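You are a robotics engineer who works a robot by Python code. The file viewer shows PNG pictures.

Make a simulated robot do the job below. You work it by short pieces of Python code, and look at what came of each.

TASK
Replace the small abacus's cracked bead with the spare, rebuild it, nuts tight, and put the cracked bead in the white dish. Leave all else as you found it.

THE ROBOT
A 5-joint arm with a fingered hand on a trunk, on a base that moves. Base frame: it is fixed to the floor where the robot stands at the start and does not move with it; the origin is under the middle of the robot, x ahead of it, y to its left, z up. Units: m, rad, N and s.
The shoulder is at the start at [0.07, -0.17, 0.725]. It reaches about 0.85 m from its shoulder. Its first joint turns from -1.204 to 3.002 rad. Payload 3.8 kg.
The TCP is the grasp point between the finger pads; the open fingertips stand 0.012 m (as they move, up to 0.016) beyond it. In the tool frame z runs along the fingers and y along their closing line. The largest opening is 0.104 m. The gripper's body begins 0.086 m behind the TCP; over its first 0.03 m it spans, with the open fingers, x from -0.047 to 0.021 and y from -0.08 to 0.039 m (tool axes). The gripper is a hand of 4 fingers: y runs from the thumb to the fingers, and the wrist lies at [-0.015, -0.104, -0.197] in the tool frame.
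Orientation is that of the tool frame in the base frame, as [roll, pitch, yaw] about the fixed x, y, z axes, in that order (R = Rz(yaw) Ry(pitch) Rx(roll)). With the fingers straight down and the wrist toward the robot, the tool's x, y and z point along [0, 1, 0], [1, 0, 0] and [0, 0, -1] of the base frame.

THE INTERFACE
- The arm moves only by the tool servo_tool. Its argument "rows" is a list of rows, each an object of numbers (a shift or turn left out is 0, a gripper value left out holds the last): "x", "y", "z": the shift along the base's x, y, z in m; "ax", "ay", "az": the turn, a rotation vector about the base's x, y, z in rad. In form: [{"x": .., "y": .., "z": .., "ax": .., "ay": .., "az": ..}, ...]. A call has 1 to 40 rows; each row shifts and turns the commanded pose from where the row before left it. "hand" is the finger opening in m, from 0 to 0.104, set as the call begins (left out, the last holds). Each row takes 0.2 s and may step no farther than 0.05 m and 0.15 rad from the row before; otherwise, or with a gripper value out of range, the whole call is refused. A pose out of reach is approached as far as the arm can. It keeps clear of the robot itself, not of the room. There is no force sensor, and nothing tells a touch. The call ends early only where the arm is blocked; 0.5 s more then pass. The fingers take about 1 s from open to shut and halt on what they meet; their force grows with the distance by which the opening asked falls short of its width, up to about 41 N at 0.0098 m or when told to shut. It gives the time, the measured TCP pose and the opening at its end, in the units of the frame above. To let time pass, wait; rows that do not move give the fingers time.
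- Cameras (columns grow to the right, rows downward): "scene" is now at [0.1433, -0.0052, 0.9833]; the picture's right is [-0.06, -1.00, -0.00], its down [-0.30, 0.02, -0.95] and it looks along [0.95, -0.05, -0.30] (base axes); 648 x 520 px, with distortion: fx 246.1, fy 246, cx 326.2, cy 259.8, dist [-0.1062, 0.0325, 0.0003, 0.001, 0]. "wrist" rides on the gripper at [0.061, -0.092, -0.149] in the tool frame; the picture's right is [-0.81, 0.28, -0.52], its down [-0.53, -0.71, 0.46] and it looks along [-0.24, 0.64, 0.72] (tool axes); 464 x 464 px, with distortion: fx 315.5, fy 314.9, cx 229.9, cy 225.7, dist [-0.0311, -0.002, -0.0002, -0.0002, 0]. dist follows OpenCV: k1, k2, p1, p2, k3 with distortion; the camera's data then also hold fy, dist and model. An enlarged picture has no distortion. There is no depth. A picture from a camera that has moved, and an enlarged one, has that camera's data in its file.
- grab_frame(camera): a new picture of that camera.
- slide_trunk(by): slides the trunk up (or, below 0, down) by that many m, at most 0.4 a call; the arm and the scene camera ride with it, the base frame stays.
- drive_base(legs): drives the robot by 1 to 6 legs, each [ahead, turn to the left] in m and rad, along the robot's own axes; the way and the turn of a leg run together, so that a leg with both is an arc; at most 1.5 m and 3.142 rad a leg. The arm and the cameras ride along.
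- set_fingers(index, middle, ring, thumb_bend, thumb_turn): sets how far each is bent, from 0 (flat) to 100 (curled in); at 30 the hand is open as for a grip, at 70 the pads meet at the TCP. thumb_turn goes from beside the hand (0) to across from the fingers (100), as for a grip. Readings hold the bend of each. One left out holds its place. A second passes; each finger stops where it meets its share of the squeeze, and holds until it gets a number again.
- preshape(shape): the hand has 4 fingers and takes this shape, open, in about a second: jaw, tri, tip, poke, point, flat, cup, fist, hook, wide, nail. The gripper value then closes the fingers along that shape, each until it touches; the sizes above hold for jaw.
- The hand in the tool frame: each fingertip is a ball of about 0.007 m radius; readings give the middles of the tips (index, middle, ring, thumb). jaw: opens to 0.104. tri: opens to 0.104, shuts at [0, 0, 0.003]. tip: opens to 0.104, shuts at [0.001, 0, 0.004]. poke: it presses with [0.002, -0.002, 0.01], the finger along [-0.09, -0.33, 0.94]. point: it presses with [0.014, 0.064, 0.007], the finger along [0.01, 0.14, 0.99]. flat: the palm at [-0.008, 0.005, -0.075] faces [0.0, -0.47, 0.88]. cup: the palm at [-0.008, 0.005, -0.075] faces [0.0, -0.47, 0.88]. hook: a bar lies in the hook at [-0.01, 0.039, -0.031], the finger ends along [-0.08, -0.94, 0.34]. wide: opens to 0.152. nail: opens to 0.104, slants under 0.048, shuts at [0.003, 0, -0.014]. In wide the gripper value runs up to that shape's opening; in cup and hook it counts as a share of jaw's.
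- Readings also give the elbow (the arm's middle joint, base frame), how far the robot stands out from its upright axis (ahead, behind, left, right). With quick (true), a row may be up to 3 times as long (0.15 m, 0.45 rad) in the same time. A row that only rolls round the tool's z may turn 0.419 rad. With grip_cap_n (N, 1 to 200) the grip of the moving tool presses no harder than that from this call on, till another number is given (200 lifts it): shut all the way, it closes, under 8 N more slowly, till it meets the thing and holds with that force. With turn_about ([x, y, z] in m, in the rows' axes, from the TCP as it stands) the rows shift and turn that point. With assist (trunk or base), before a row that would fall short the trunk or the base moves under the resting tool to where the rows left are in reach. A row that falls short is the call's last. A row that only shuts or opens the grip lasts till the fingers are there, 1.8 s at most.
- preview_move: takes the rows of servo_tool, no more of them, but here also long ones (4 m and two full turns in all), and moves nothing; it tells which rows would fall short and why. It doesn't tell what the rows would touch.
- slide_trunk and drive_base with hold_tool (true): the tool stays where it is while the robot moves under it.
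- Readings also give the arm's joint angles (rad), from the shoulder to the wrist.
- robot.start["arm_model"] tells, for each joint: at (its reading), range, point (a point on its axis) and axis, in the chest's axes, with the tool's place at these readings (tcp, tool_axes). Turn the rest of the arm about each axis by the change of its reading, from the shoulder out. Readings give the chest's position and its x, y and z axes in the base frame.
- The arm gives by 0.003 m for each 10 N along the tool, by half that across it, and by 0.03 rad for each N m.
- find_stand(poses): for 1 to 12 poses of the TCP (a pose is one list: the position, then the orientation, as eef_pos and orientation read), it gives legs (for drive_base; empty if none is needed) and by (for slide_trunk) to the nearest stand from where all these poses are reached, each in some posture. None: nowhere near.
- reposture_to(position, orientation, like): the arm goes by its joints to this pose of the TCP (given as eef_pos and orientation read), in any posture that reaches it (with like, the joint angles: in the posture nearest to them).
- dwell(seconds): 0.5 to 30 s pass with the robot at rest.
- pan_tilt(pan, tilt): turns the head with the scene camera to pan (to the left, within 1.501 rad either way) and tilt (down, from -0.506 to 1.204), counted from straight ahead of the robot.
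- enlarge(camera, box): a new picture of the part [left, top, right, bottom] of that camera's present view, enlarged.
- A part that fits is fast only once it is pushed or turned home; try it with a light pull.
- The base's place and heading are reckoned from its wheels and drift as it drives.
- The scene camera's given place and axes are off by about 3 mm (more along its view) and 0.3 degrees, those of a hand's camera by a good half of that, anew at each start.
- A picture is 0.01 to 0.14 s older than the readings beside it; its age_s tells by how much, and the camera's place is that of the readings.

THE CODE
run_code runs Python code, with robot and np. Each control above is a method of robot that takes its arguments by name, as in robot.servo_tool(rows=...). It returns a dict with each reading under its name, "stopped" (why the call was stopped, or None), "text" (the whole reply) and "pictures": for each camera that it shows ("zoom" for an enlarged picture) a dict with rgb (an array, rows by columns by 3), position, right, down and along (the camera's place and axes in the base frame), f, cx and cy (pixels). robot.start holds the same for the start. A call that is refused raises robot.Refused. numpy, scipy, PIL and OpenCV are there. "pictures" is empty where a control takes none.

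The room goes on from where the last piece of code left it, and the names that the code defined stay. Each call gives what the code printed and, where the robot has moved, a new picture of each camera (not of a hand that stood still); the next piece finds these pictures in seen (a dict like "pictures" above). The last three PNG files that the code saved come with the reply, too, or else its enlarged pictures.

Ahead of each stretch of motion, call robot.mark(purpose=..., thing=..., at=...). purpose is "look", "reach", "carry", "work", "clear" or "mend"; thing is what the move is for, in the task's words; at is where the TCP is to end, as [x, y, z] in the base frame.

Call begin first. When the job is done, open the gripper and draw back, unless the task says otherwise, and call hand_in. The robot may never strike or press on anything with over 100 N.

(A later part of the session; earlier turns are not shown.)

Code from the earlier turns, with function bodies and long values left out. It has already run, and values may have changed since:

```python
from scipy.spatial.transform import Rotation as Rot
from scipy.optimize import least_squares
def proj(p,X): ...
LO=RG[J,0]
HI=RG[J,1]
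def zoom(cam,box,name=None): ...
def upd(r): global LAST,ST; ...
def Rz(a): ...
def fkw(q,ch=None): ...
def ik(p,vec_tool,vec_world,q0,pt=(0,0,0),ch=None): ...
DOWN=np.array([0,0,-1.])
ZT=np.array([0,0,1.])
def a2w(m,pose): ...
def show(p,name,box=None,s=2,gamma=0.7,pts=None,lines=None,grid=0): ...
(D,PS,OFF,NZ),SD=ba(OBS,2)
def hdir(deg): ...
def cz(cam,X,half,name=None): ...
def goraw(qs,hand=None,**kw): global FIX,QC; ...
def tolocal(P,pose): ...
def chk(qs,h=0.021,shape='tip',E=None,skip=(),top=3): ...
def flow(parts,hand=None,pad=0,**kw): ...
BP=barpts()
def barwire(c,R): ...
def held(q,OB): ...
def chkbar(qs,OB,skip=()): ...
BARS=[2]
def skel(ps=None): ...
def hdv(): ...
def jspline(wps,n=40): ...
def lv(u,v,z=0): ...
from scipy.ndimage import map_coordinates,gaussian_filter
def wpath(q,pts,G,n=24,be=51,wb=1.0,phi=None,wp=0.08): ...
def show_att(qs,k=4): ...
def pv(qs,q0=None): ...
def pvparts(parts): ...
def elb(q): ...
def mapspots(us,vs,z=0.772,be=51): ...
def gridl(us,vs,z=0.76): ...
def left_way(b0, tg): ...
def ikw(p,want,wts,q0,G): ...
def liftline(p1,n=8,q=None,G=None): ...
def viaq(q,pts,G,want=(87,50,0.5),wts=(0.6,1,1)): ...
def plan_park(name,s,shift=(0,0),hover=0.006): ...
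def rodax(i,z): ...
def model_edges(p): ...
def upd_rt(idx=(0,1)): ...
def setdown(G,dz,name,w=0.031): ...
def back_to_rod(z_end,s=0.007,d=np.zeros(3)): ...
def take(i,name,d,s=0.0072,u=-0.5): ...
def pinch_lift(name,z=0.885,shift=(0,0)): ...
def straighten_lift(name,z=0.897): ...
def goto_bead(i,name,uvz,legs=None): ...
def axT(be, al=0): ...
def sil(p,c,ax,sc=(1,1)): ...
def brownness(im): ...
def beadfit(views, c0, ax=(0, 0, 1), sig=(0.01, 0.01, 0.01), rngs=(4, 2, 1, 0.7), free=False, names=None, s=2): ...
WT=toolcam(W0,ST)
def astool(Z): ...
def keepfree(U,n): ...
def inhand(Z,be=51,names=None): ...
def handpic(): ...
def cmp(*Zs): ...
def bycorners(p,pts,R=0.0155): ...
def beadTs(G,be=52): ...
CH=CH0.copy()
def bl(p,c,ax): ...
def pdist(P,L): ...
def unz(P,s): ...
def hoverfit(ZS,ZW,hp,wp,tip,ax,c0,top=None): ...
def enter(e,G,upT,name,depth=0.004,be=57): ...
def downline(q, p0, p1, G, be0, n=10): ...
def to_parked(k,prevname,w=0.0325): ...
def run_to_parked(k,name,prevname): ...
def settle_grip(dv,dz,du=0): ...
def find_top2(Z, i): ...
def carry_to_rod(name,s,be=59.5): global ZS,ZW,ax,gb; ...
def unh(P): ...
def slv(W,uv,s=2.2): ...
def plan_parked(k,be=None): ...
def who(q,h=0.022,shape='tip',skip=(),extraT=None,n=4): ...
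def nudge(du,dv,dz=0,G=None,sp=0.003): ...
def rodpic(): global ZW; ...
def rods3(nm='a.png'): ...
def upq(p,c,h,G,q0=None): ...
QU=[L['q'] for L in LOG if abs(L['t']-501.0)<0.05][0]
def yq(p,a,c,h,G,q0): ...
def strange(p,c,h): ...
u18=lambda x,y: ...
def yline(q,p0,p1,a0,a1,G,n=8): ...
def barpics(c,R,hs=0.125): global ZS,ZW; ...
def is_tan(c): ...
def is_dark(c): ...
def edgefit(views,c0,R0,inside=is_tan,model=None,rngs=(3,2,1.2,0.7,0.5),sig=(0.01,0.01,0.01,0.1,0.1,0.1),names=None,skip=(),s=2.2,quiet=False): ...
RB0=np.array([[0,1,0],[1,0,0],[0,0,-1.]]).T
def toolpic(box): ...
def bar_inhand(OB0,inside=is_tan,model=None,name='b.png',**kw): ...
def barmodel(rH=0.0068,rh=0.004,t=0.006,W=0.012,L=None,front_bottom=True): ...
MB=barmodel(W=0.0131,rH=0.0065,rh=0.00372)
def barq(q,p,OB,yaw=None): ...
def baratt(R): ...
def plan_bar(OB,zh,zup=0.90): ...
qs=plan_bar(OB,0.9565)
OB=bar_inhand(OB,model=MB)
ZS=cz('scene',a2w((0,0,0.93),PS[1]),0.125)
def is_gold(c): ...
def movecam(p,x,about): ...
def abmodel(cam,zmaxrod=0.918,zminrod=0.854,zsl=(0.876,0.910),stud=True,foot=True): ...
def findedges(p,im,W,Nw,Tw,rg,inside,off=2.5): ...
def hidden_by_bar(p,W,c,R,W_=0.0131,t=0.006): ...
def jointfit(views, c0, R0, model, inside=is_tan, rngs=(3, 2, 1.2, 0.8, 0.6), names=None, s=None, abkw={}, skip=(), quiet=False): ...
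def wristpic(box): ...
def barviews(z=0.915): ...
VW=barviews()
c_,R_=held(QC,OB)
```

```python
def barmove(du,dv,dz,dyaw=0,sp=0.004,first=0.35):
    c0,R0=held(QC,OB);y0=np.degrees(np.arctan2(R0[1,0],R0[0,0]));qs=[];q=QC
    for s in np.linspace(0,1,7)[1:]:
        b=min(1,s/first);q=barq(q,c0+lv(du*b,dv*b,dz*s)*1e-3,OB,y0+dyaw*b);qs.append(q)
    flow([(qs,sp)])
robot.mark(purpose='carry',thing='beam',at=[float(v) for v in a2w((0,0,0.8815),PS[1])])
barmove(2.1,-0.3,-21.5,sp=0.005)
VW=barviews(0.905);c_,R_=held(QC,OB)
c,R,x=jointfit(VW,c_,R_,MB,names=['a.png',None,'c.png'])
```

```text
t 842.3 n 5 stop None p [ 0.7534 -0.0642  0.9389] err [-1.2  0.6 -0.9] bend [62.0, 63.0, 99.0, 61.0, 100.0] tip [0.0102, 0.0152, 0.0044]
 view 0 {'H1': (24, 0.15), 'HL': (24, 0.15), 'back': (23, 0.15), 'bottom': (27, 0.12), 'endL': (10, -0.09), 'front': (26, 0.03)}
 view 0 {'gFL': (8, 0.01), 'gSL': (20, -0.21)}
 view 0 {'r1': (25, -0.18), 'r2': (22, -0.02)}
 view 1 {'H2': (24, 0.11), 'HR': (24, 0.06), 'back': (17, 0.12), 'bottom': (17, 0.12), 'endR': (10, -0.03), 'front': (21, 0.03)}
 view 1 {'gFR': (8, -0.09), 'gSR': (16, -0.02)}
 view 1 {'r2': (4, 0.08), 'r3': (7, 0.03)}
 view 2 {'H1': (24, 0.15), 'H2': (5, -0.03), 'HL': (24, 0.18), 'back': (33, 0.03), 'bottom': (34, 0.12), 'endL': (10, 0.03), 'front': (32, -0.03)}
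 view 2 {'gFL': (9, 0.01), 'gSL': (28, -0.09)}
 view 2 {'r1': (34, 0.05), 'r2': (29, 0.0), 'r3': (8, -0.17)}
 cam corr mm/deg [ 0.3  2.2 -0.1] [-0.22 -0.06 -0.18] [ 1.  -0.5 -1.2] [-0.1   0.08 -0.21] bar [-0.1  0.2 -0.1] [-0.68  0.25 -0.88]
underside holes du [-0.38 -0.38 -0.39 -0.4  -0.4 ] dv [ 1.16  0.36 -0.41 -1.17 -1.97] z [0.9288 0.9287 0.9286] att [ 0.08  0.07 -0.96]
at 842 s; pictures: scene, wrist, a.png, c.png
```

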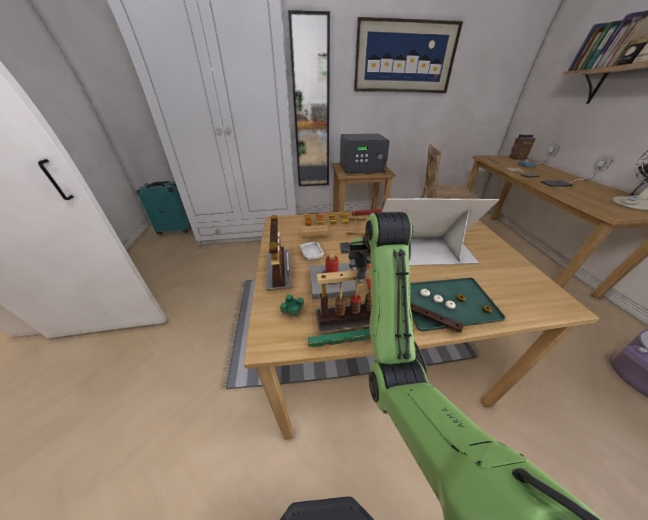

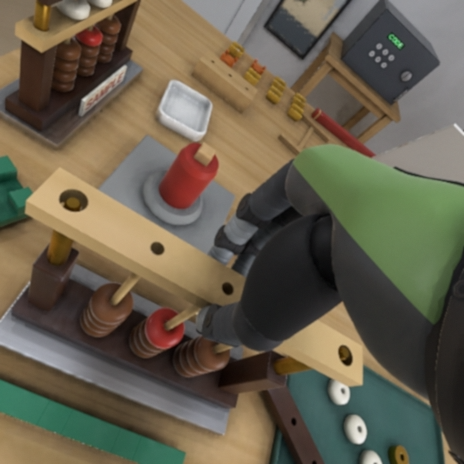

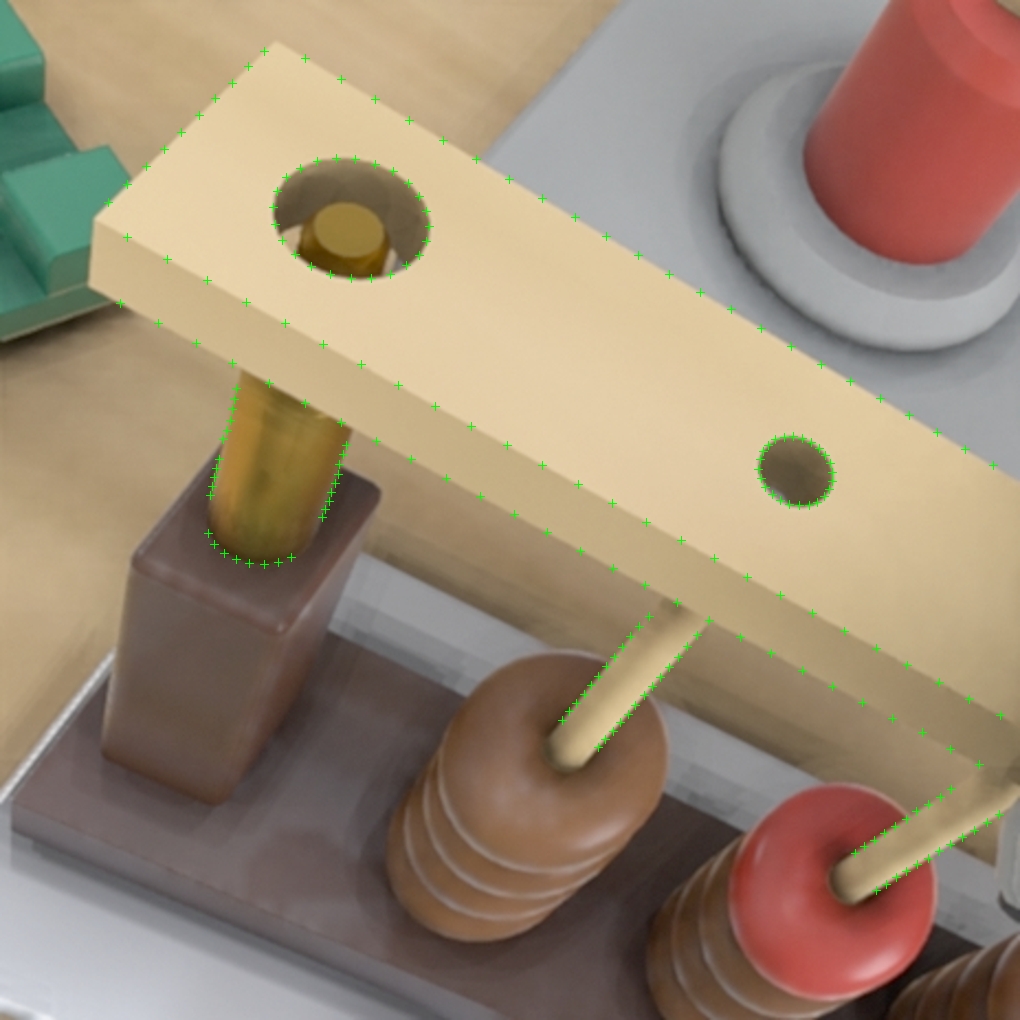

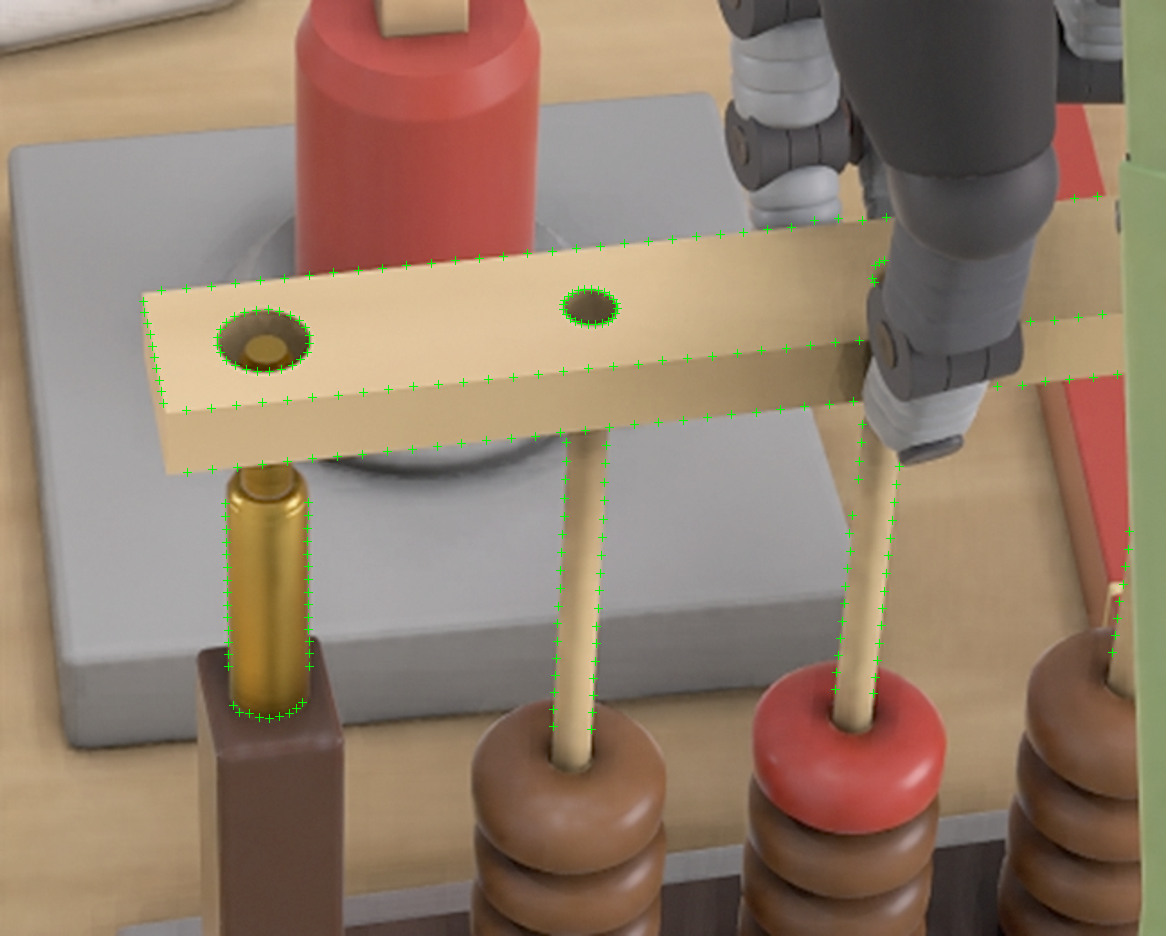

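```python
OB=bar_inhand(OB,model=MB,name=None)
barmove(0.4,0.4,-2.5,dyaw=0.96,sp=0.002,first=0.6)
VW=barviews(0.905);c_,R_=held(QC,OB)
c,R,x=jointfit(VW,c_,R_,MB,quiet=True);print((x[12:15]*1000).round(1),np.degrees(x[15:]).round(2))
```

```text
n {'H1': (24, -0.03), 'H2': (24, -0.06), 'HL': (24, 0.01), 'HR': (24, -0.08), 'back': (43, 0.05), 'bottom': (43, 0.08), 'endL': (10, -0.05), 'endR': (10, -0.08), 'front': (43, -0.0)} rms 0.11
in hand c mm [-0.2 -1.6  5. ] rot deg (about length, closing line, vertical) [ 0.92 -0.07  1.13]
t 843.5 n 4 stop None p [ 0.7553 -0.0648  0.9369] err [ 0.3  0.3 -0.4] bend [62.0, 63.0, 99.0, 61.0, 100.0] tip [0.0102, 0.0152, 0.0044]
underside holes du [0.27 0.27 0.27 0.27 0.26] dv [ 0.   -0.04 -0.08 -0.12 -0.16] z [0.9253 0.9264 0.9275] att [-0.66 -0.12 -0.05]
[-0.  -0.2  0. ] [-0.01 -0.13 -0.02]
at 843 s; pictures: scene, wrist, 1825_zoom.png, 1826_zoom.png, 1828_zoom.png
```

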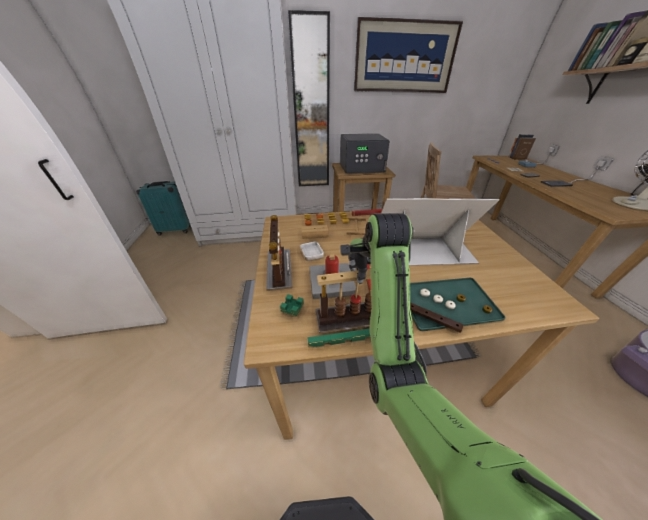

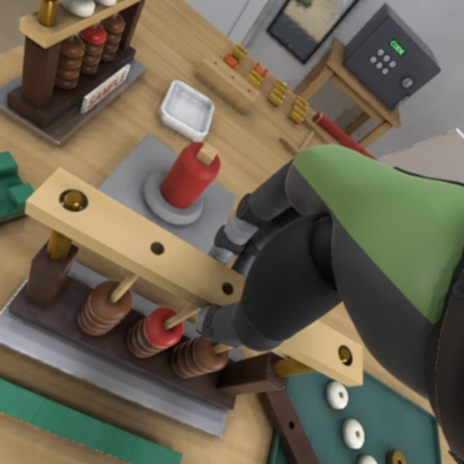

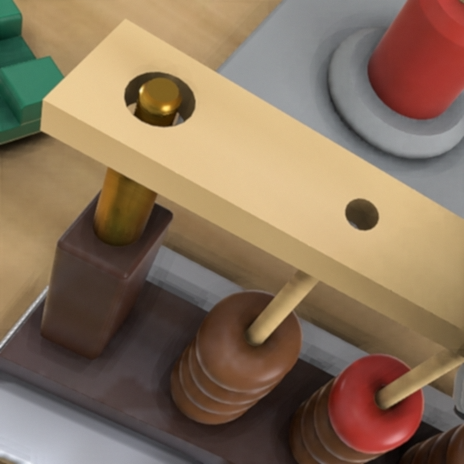

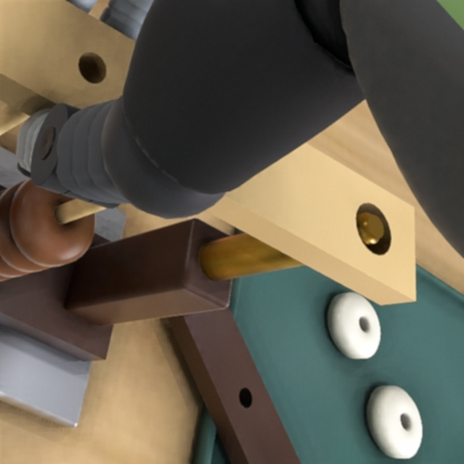

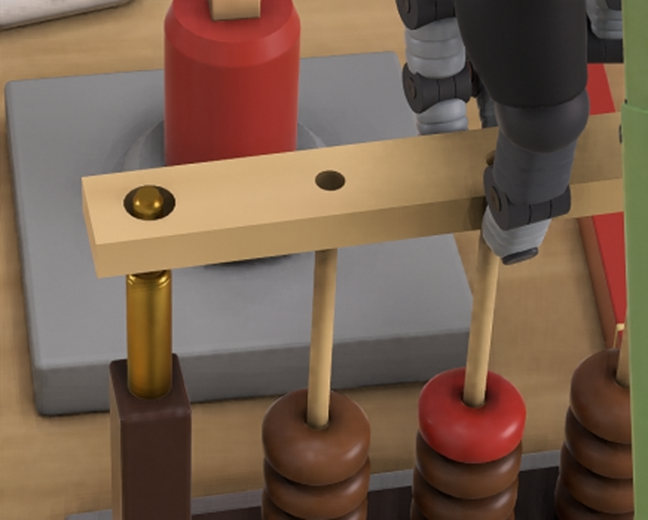

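```python
def trunk(by):
    global CH
    p0=ST['p'].copy();r=upd(robot.slide_trunk(by=float(by)));CH=CH+[0,0,by];print('t',r['time'],'stop',r['stopped'],'moved',((ST['p']-p0)*1000).round(1),'chest',ST['c'],'bend',r['bend'])
trunk(-0.008)
VW=barviews(0.90);c_,R_=held(QC,OB)
c,R,x=jointfit(VW,c_,R_,MB,quiet=True,names=['a.png','b.png','c.png']);print((x[12:15]*1000).round(1),np.degrees(x[15:]).round(2))
```

```text
t 844.3 stop None moved [ 0.  -0.3 -7.3] chest [0.175  0.2034 1.1289] bend [62.0, 63.0, 99.0, 61.0, 100.0]
underside holes du [-0.06 -0.06 -0.06 -0.07 -0.07] dv [-0.22 -0.25 -0.28 -0.31 -0.34] z [0.9179 0.919  0.92  ] att [-0.65 -0.48 -0.03]
[-0.1 -0.1  0. ] [-0.02 -0.02 -0.03]
at 844 s; pictures: scene, wrist, a.png, b.png, c.png
```

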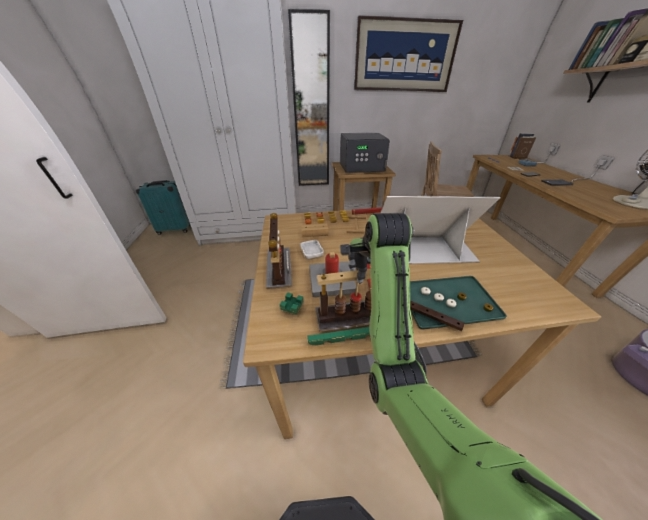

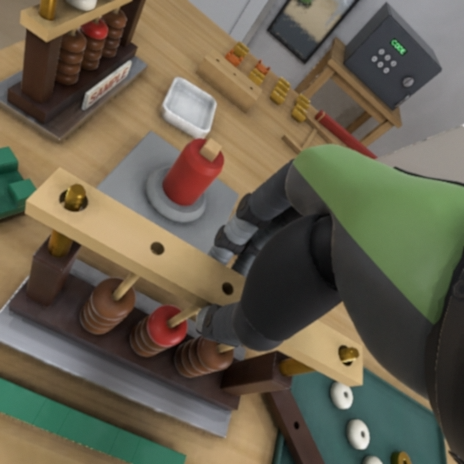

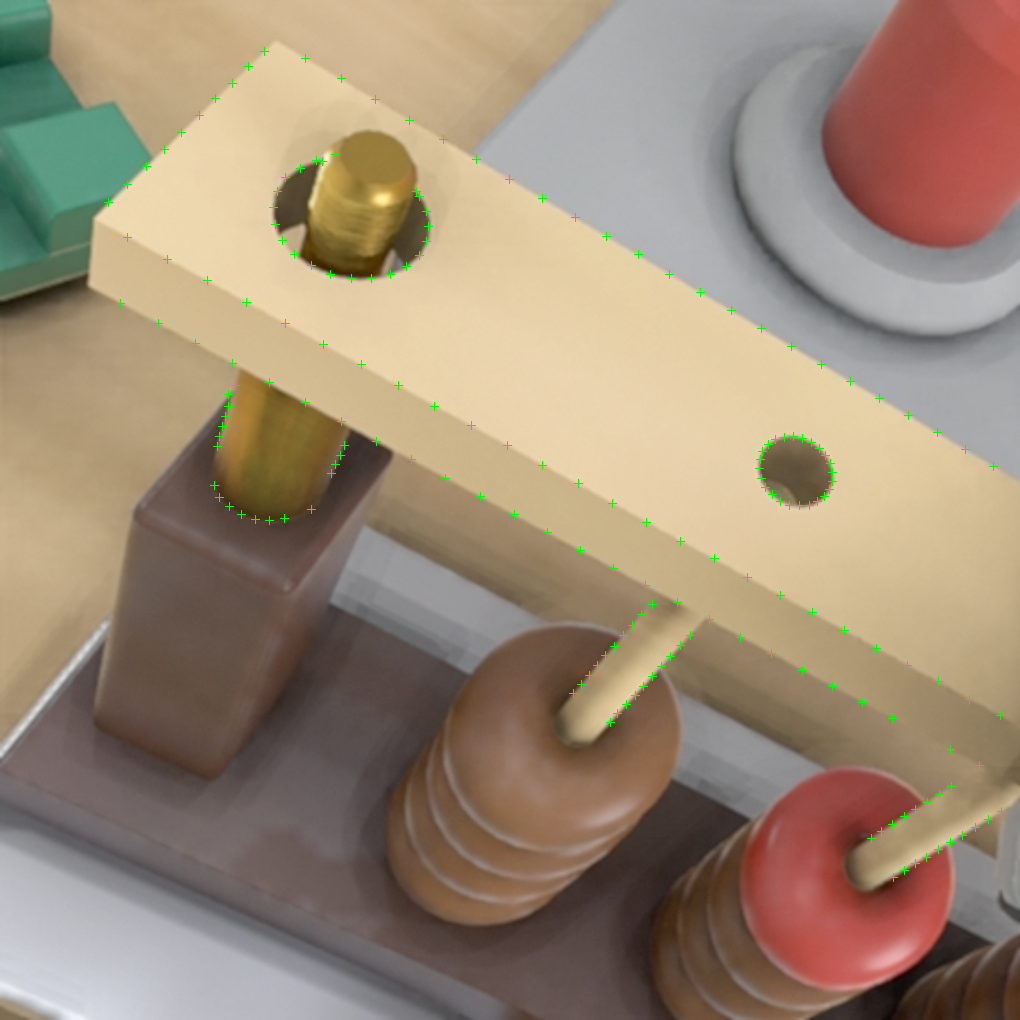

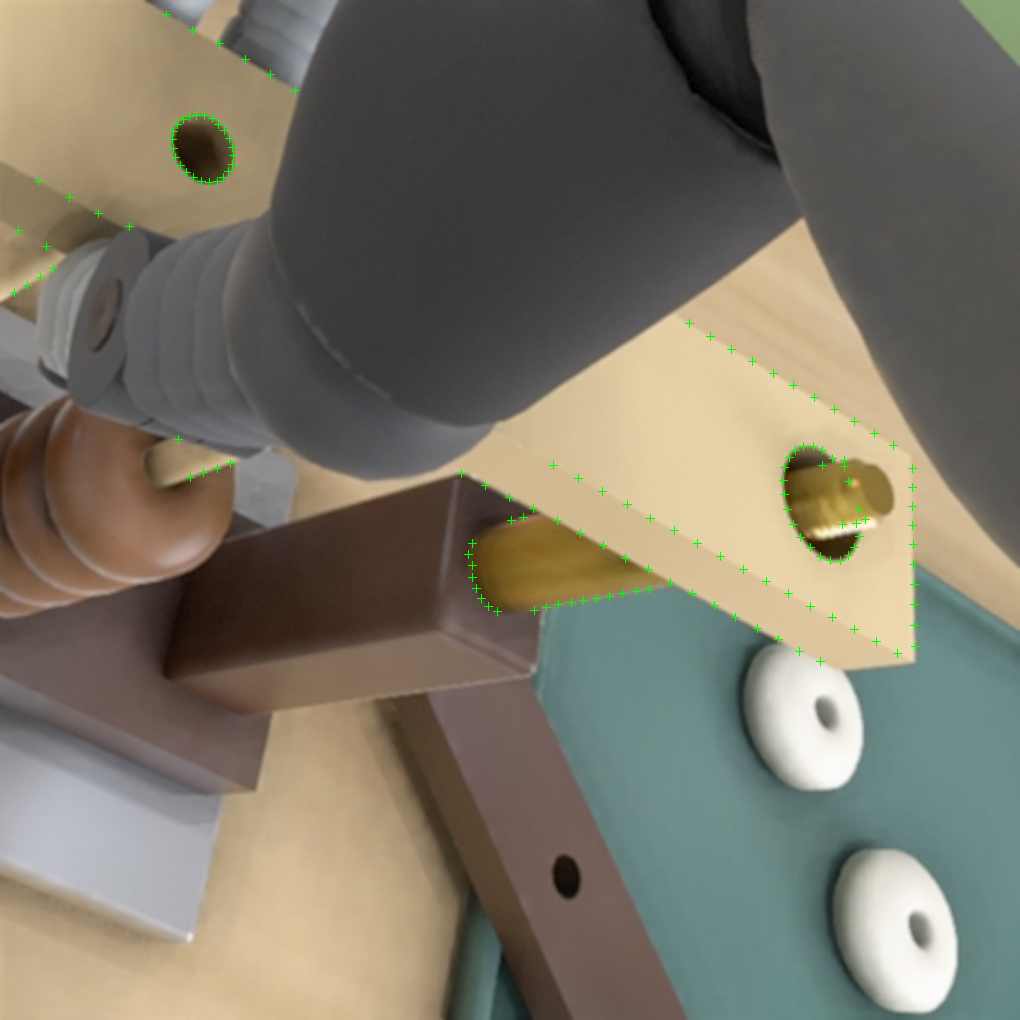

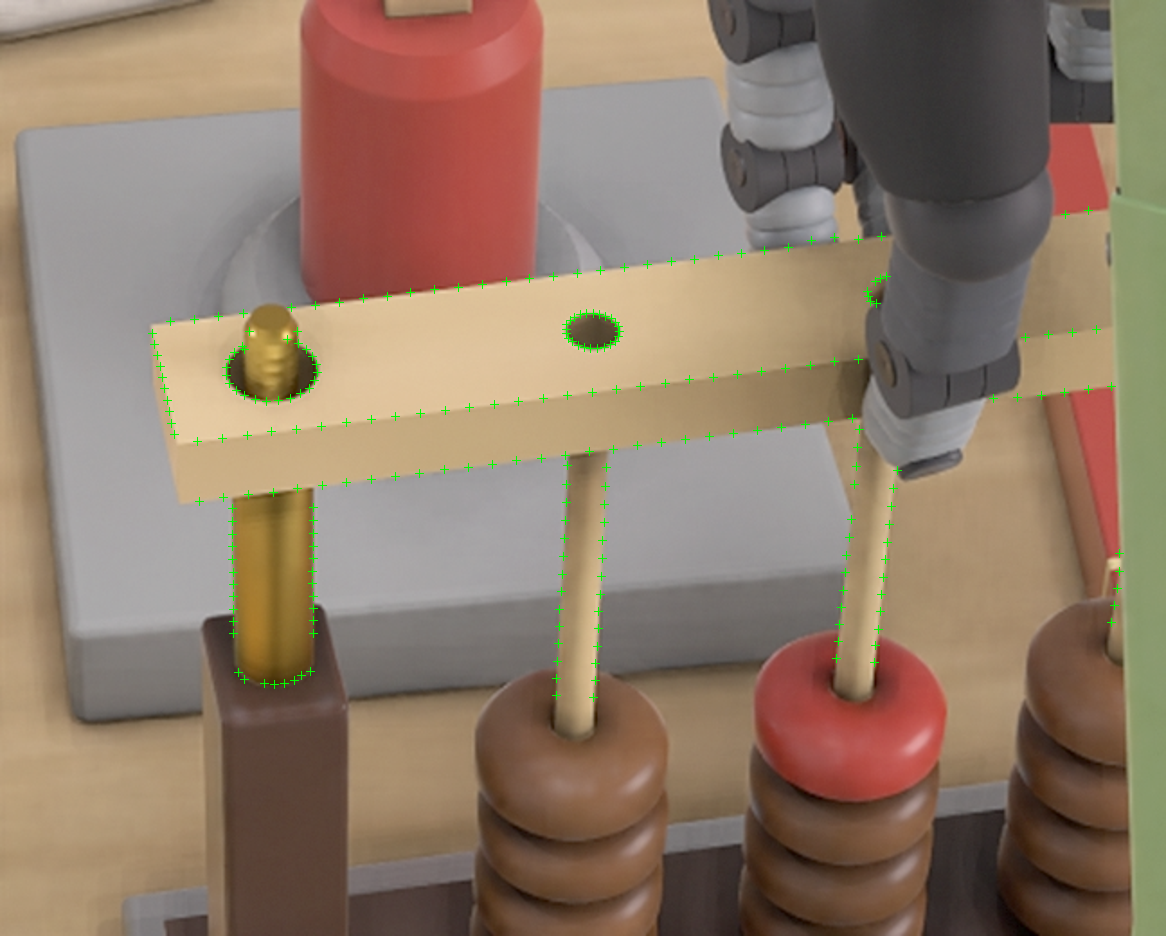

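```python
trunk(-0.011)
VW=barviews(0.90);c_,R_=held(QC,OB)
c,R,x=jointfit(VW,c_,R_,MB,quiet=True,names=[None,None,'c.png']);print((x[12:15]*1000).round(1),np.degrees(x[15:]).round(2))
```

```text
t 845.0 stop None moved [-0.7  0.1 -9.4] chest [0.1743 0.2026 1.1186] bend [63.0, 63.0, 99.0, 59.0, 100.0]
underside holes du [0.6  0.58 0.56 0.53 0.51] dv [-3.82 -2.31 -0.87  0.57  2.08] z [0.9124 0.9128 0.9133] att [-0.29 -2.08  1.82]
[-0.2 -0.3  4.8] [ 0.34 -0.44  1.45]
at 845 s; pictures: scene, wrist, c.png
```

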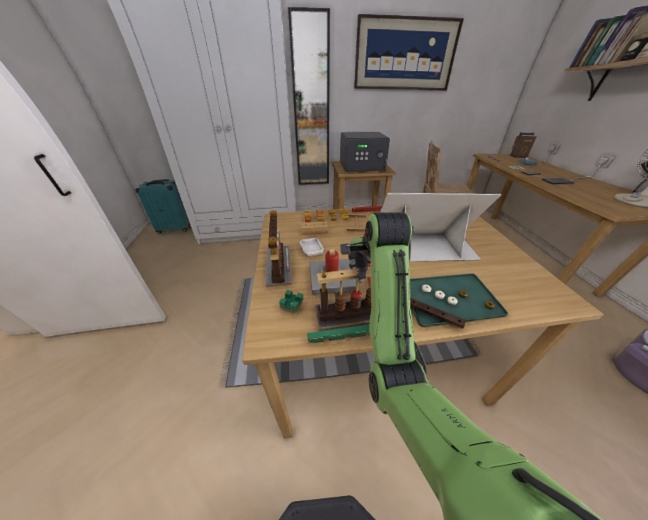

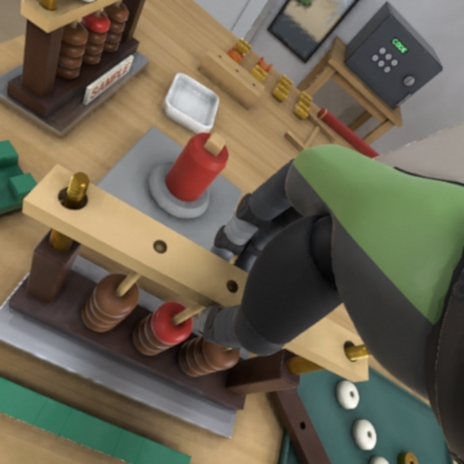

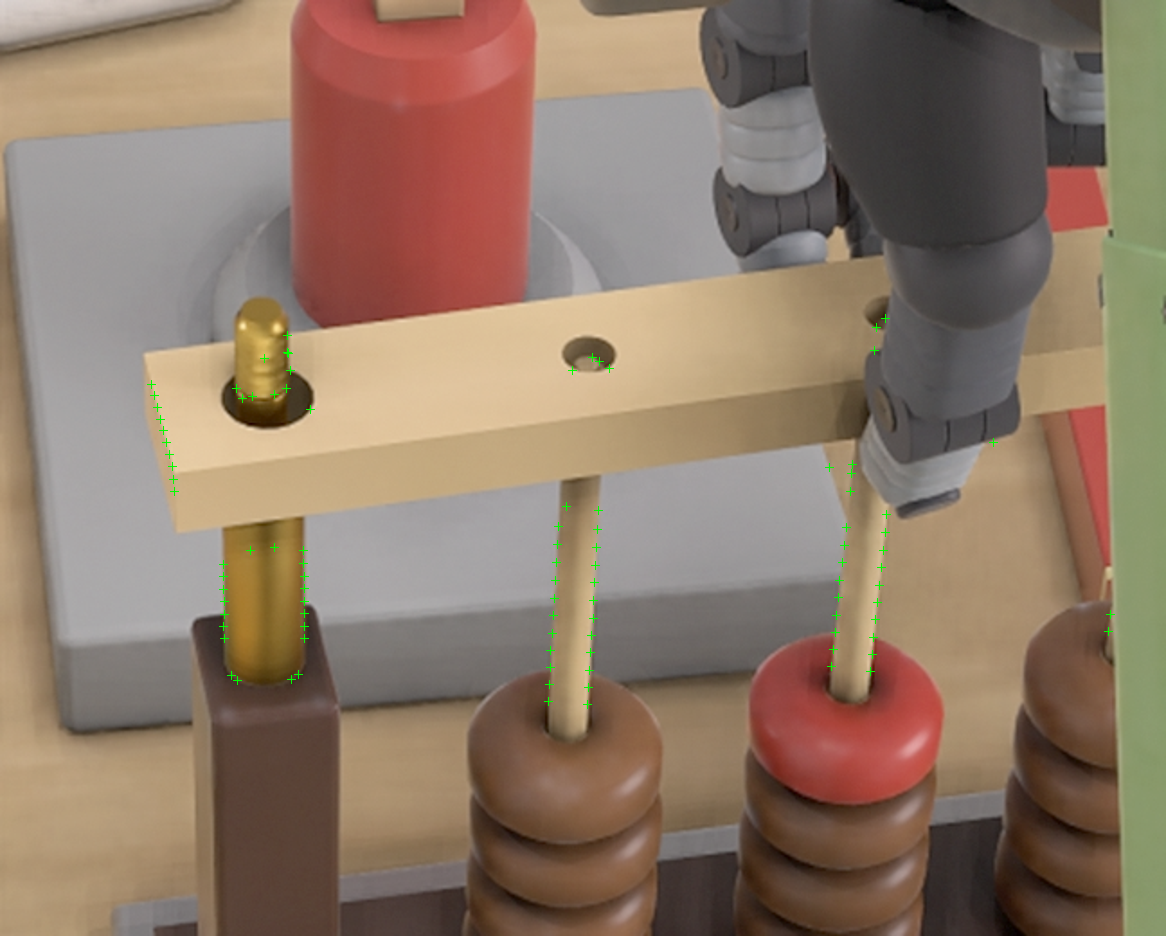

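```python
c0_=a2w((0,0,0.921),PS[1]);R0_=Rz(PS[1][2])
c,R,x=jointfit(VW,c0_,R0_,MB,rngs=(4,4,3,2,1.2,0.8,0.6),names=['a.png','b.png','c.png']);print((x[12:15]*1000).round(1),np.degrees(x[15:]).round(2));print(LAST['fingertips'])
```

```text
view 0 {'H1': (24, 0.16), 'HL': (22, 0.18), 'back': (20, 0.13), 'bottom': (26, 0.13), 'endL': (10, -0.07), 'front': (25, 0.02)}
 view 0 {'gFL': (8, 0.05), 'gSL': (4, -0.27), 'gTL': (7, -0.13)}
 view 0 {'r1': (15, -0.23), 'r2': (15, -0.07)}
 view 1 {'H2': (22, 0.13), 'HR': (18, 0.07), 'back': (14, 0.12), 'bottom': (18, 0.1), 'endR': (8, -0.05), 'front': (22, -0.0)}
 view 1 {'gFR': (8, -0.01), 'gSR': (12, -0.14), 'gTR': (6, 0.21)}
 view 1 {'r2': (6, -0.05), 'r3': (1, 0.14)}
 view 2 {'H1': (24, 0.18), 'H2': (12, 0.06), 'HL': (21, 0.19), 'back': (34, 0.05), 'bottom': (31, 0.14), 'endL': (10, 0.03), 'front': (32, -0.03)}
 view 2 {'gFL': (9, -0.06), 'gSL': (17, 0.03), 'gTL': (7, -0.23)}
 view 2 {'r1': (25, -0.07), 'r2': (22, 0.03), 'r3': (1, -0.16)}
 cam corr mm/deg [-0.   2.3  2.1] [-0.29 -0.58 -0.21] [ 0.7 -0.3 -1.1] [-0.07 -0.28 -0.05] bar [-0.5 -2.4 -2.9] [-0.09 -0.35  1.63]
underside holes du [0.17 0.16 0.14 0.13 0.11] dv [-2.67 -1.5  -0.37  0.76  1.94] z [0.9138 0.9142 0.9146] att [-0.27 -0.97  1.42]
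[-0.5 -2.4 -2.9] [-0.09 -0.35  1.63]
[[0.0102, 0.0152, 0.0044], [-0.0095, 0.0173, 0.0039], [-0.0253, -0.0065, -0.0611], [-0.0006, -0.0226, 0.0034]]
at 845 s; pictures: a.png, b.png, c.png
```

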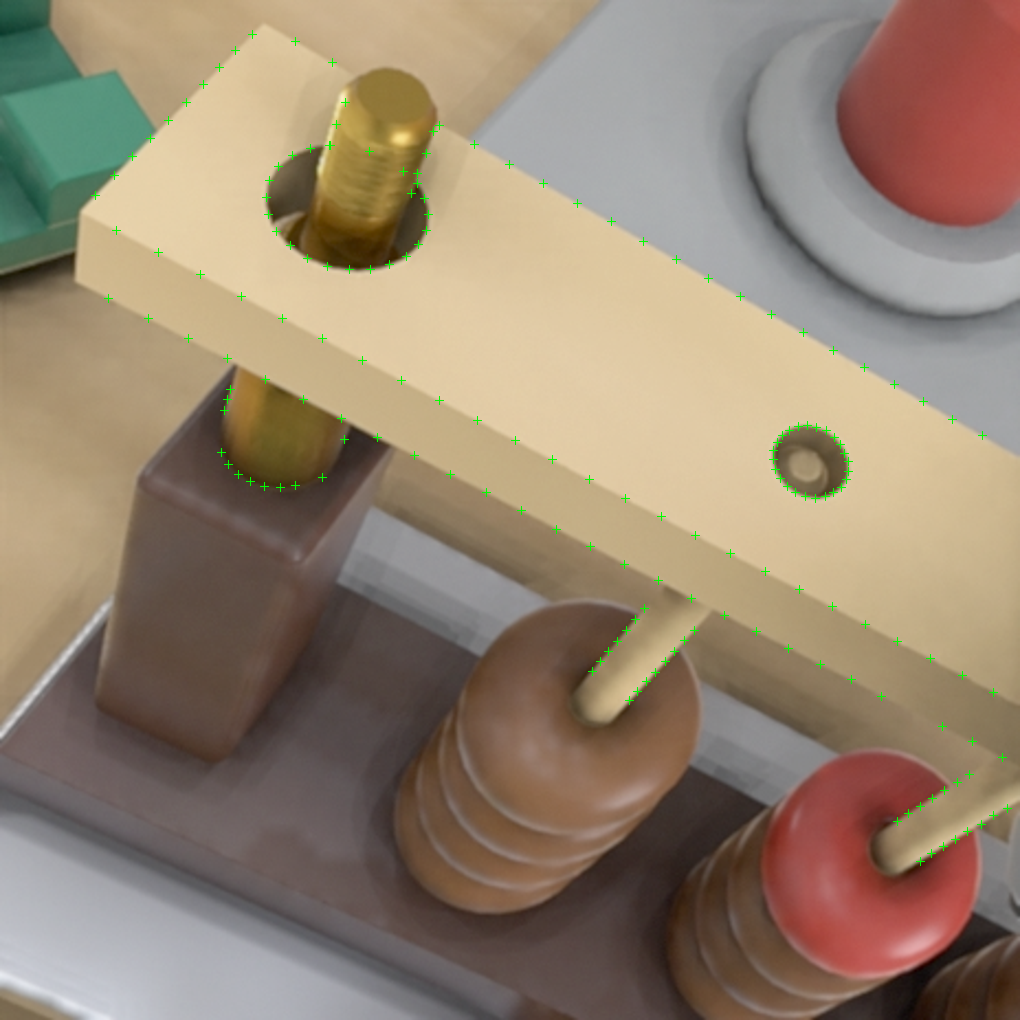

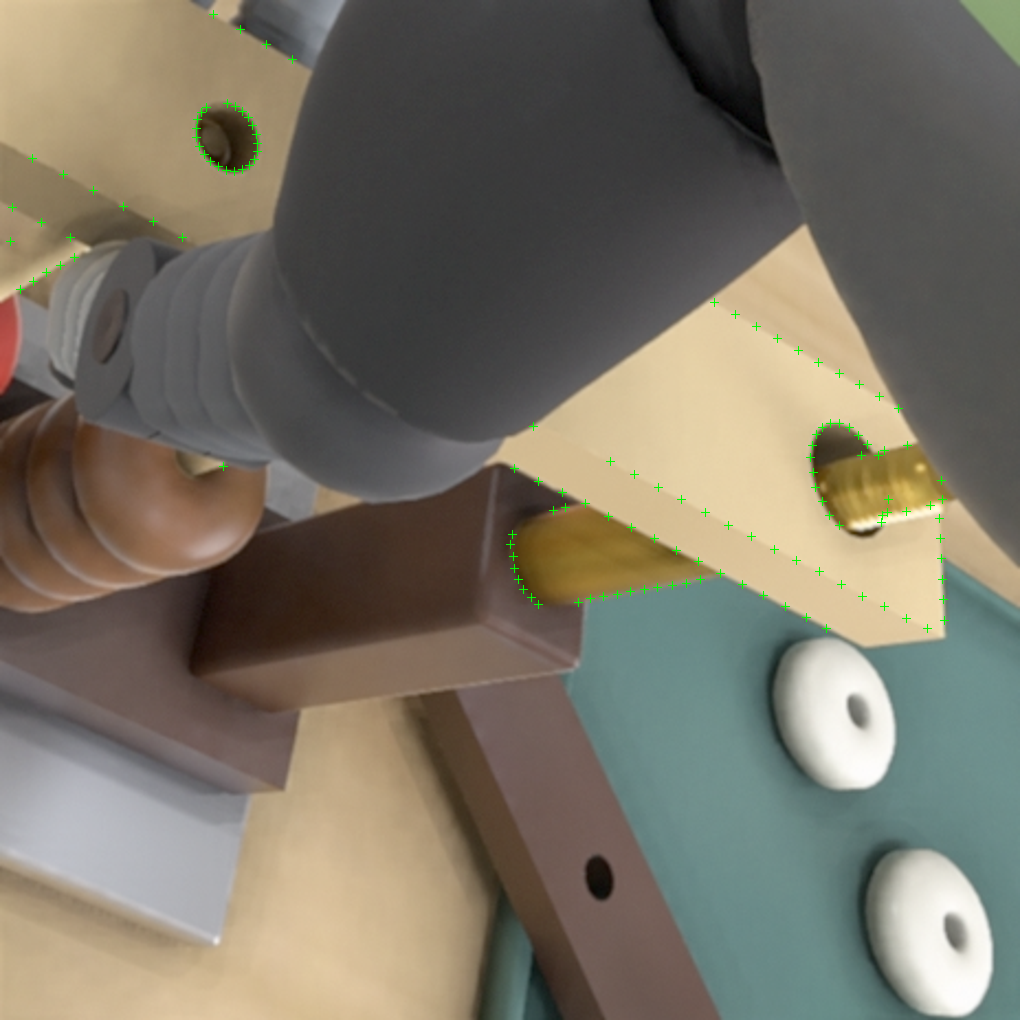

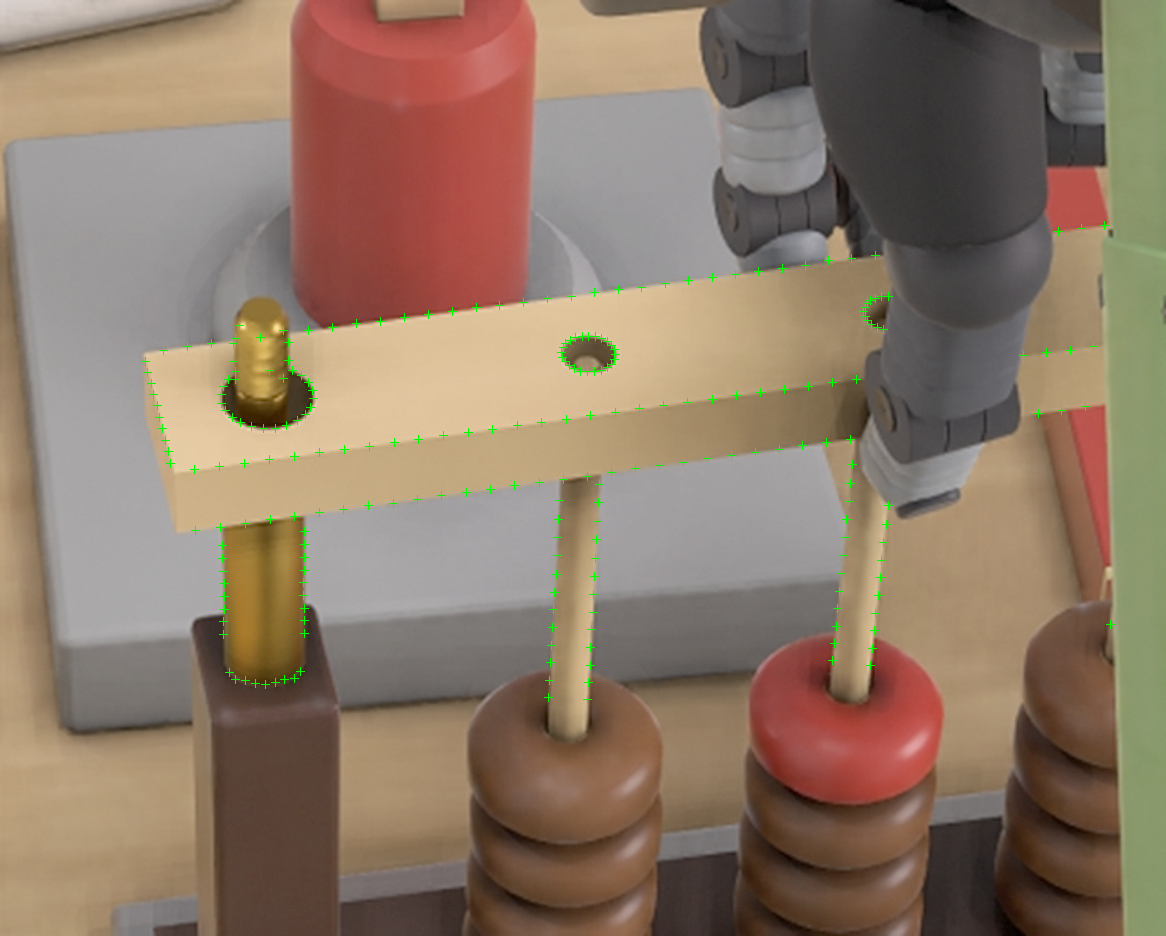

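```python
def rel_from_fit(c,R,x):
    # bar pose in the tool frame from a joint fit
    about=a2w((0,0,0.92),PS[1]);P,Rt=fkw(QC);M=Rot.from_rotvec(x[3:6]).as_matrix();P=about+M@(P-about)+x[:3];Rt=M@Rt
    o=dict(c=Rt.T@(c-P),R=Rt.T@R);print('in hand',(o['c']*1000).round(1),Rot.from_matrix(RB0.T@o['R']).as_euler('yxz',degrees=True).round(2));return o
OB=rel_from_fit(c,R,x)
robot.mark(purpose='mend',thing='beam',at=[float(v) for v in fkw(QC)[0]+[0,0,0.004]])
barmove(0,0,3.0,sp=0.003)
VW=barviews(0.90);c_,R_=held(QC,OB)
c,R,x=jointfit(VW,c_,R_,MB,quiet=True,rngs=(4,3,2,1.2,0.8,0.6),names=[None,None,'c.png']);OB=rel_from_fit(c,R,x);print((x[:3]*1000).round(1),np.degrees(x[3:6]).round(2))
```

```text
in hand [-0.5 -1.7  0.2] [0.55 0.33 2.56]
t 845.7 n 2 stop None p [ 0.7546 -0.0635  0.9212] err [-0.4  1.6 -0.1] bend [63.0, 63.0, 99.0, 59.0, 100.0] tip [0.0102, 0.0152, 0.0044]
underside holes du [0.19 0.17 0.15 0.14 0.12] dv [-3.   -1.75 -0.54  0.66  1.92] z [0.9141 0.9143 0.9146] att [-0.15 -0.44  1.51]
in hand [-0.5 -1.6  0.7] [0.55 0.34 2.66]
[-0.2  2.3 -0.2] [-0.18 -0.43 -0.21]
at 846 s; pictures: scene, wrist, c.png
```

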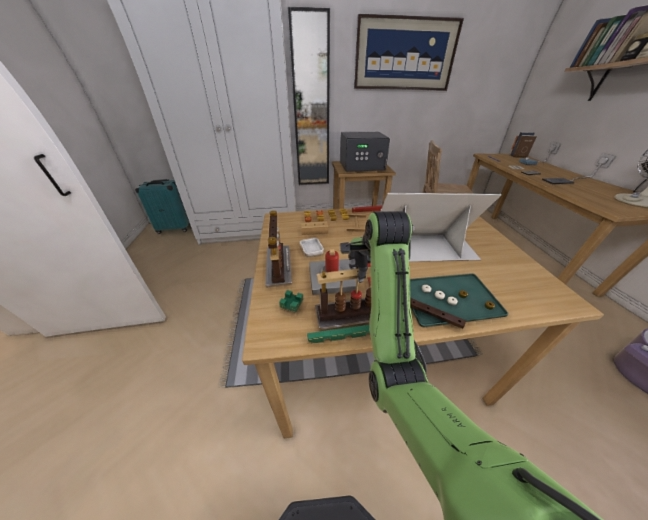

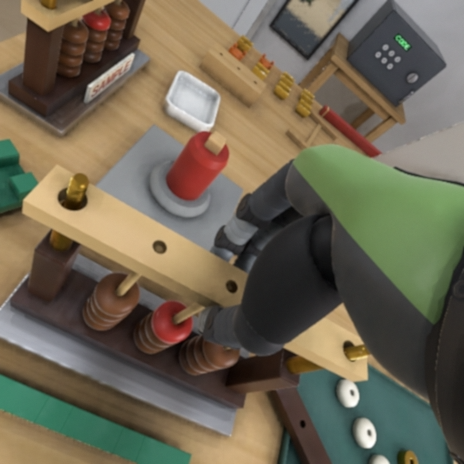

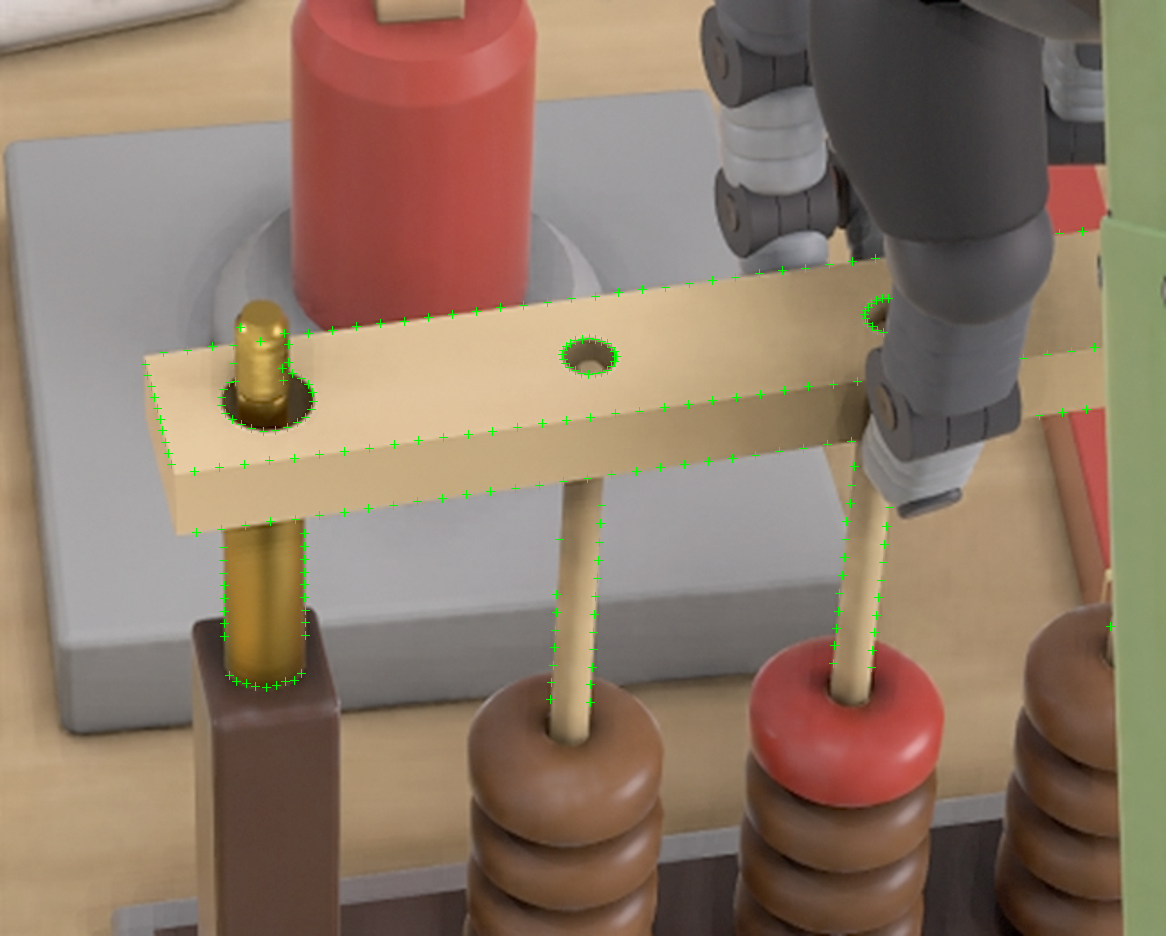

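```python
barmove(-0.15,0.55,2.6,dyaw=-1.5,sp=0.003,first=1.0)
def barmeas(names=(None,None,'c.png'),z=0.90,**kw):
    global VW,c,R,x,OB
    VW=barviews(z);c_,R_=held(QC,OB)
    c,R,x=jointfit(VW,c_,R_,MB,quiet=True,rngs=(4,3,2,1.2,0.8,0.6),names=list(names),**kw);OB=rel_from_fit(c,R,x);print('hand error',(x[:3]*1000).round(1),np.degrees(x[3:6]).round(2))
barmeas()
```

```text
t 846.7 n 3 stop None p [ 0.7542 -0.0657  0.9235] err [-1.3 -0.6 -0.4] bend [62.0, 63.0, 99.0, 59.0, 100.0] tip [0.0102, 0.0152, 0.0044]
underside holes du [-0.04 -0.05 -0.05 -0.05 -0.05] dv [ 0.95  0.59  0.25 -0.09 -0.45] z [0.9181 0.9175 0.917 ] att [ 0.32 -0.71 -0.43]
in hand [-0.2 -1.7  0.8] [0.46 0.09 2.  ]
hand error [0.1 1.9 0.4] [-0.53 -0.56  0.  ]
at 847 s; pictures: scene, wrist, c.png
```

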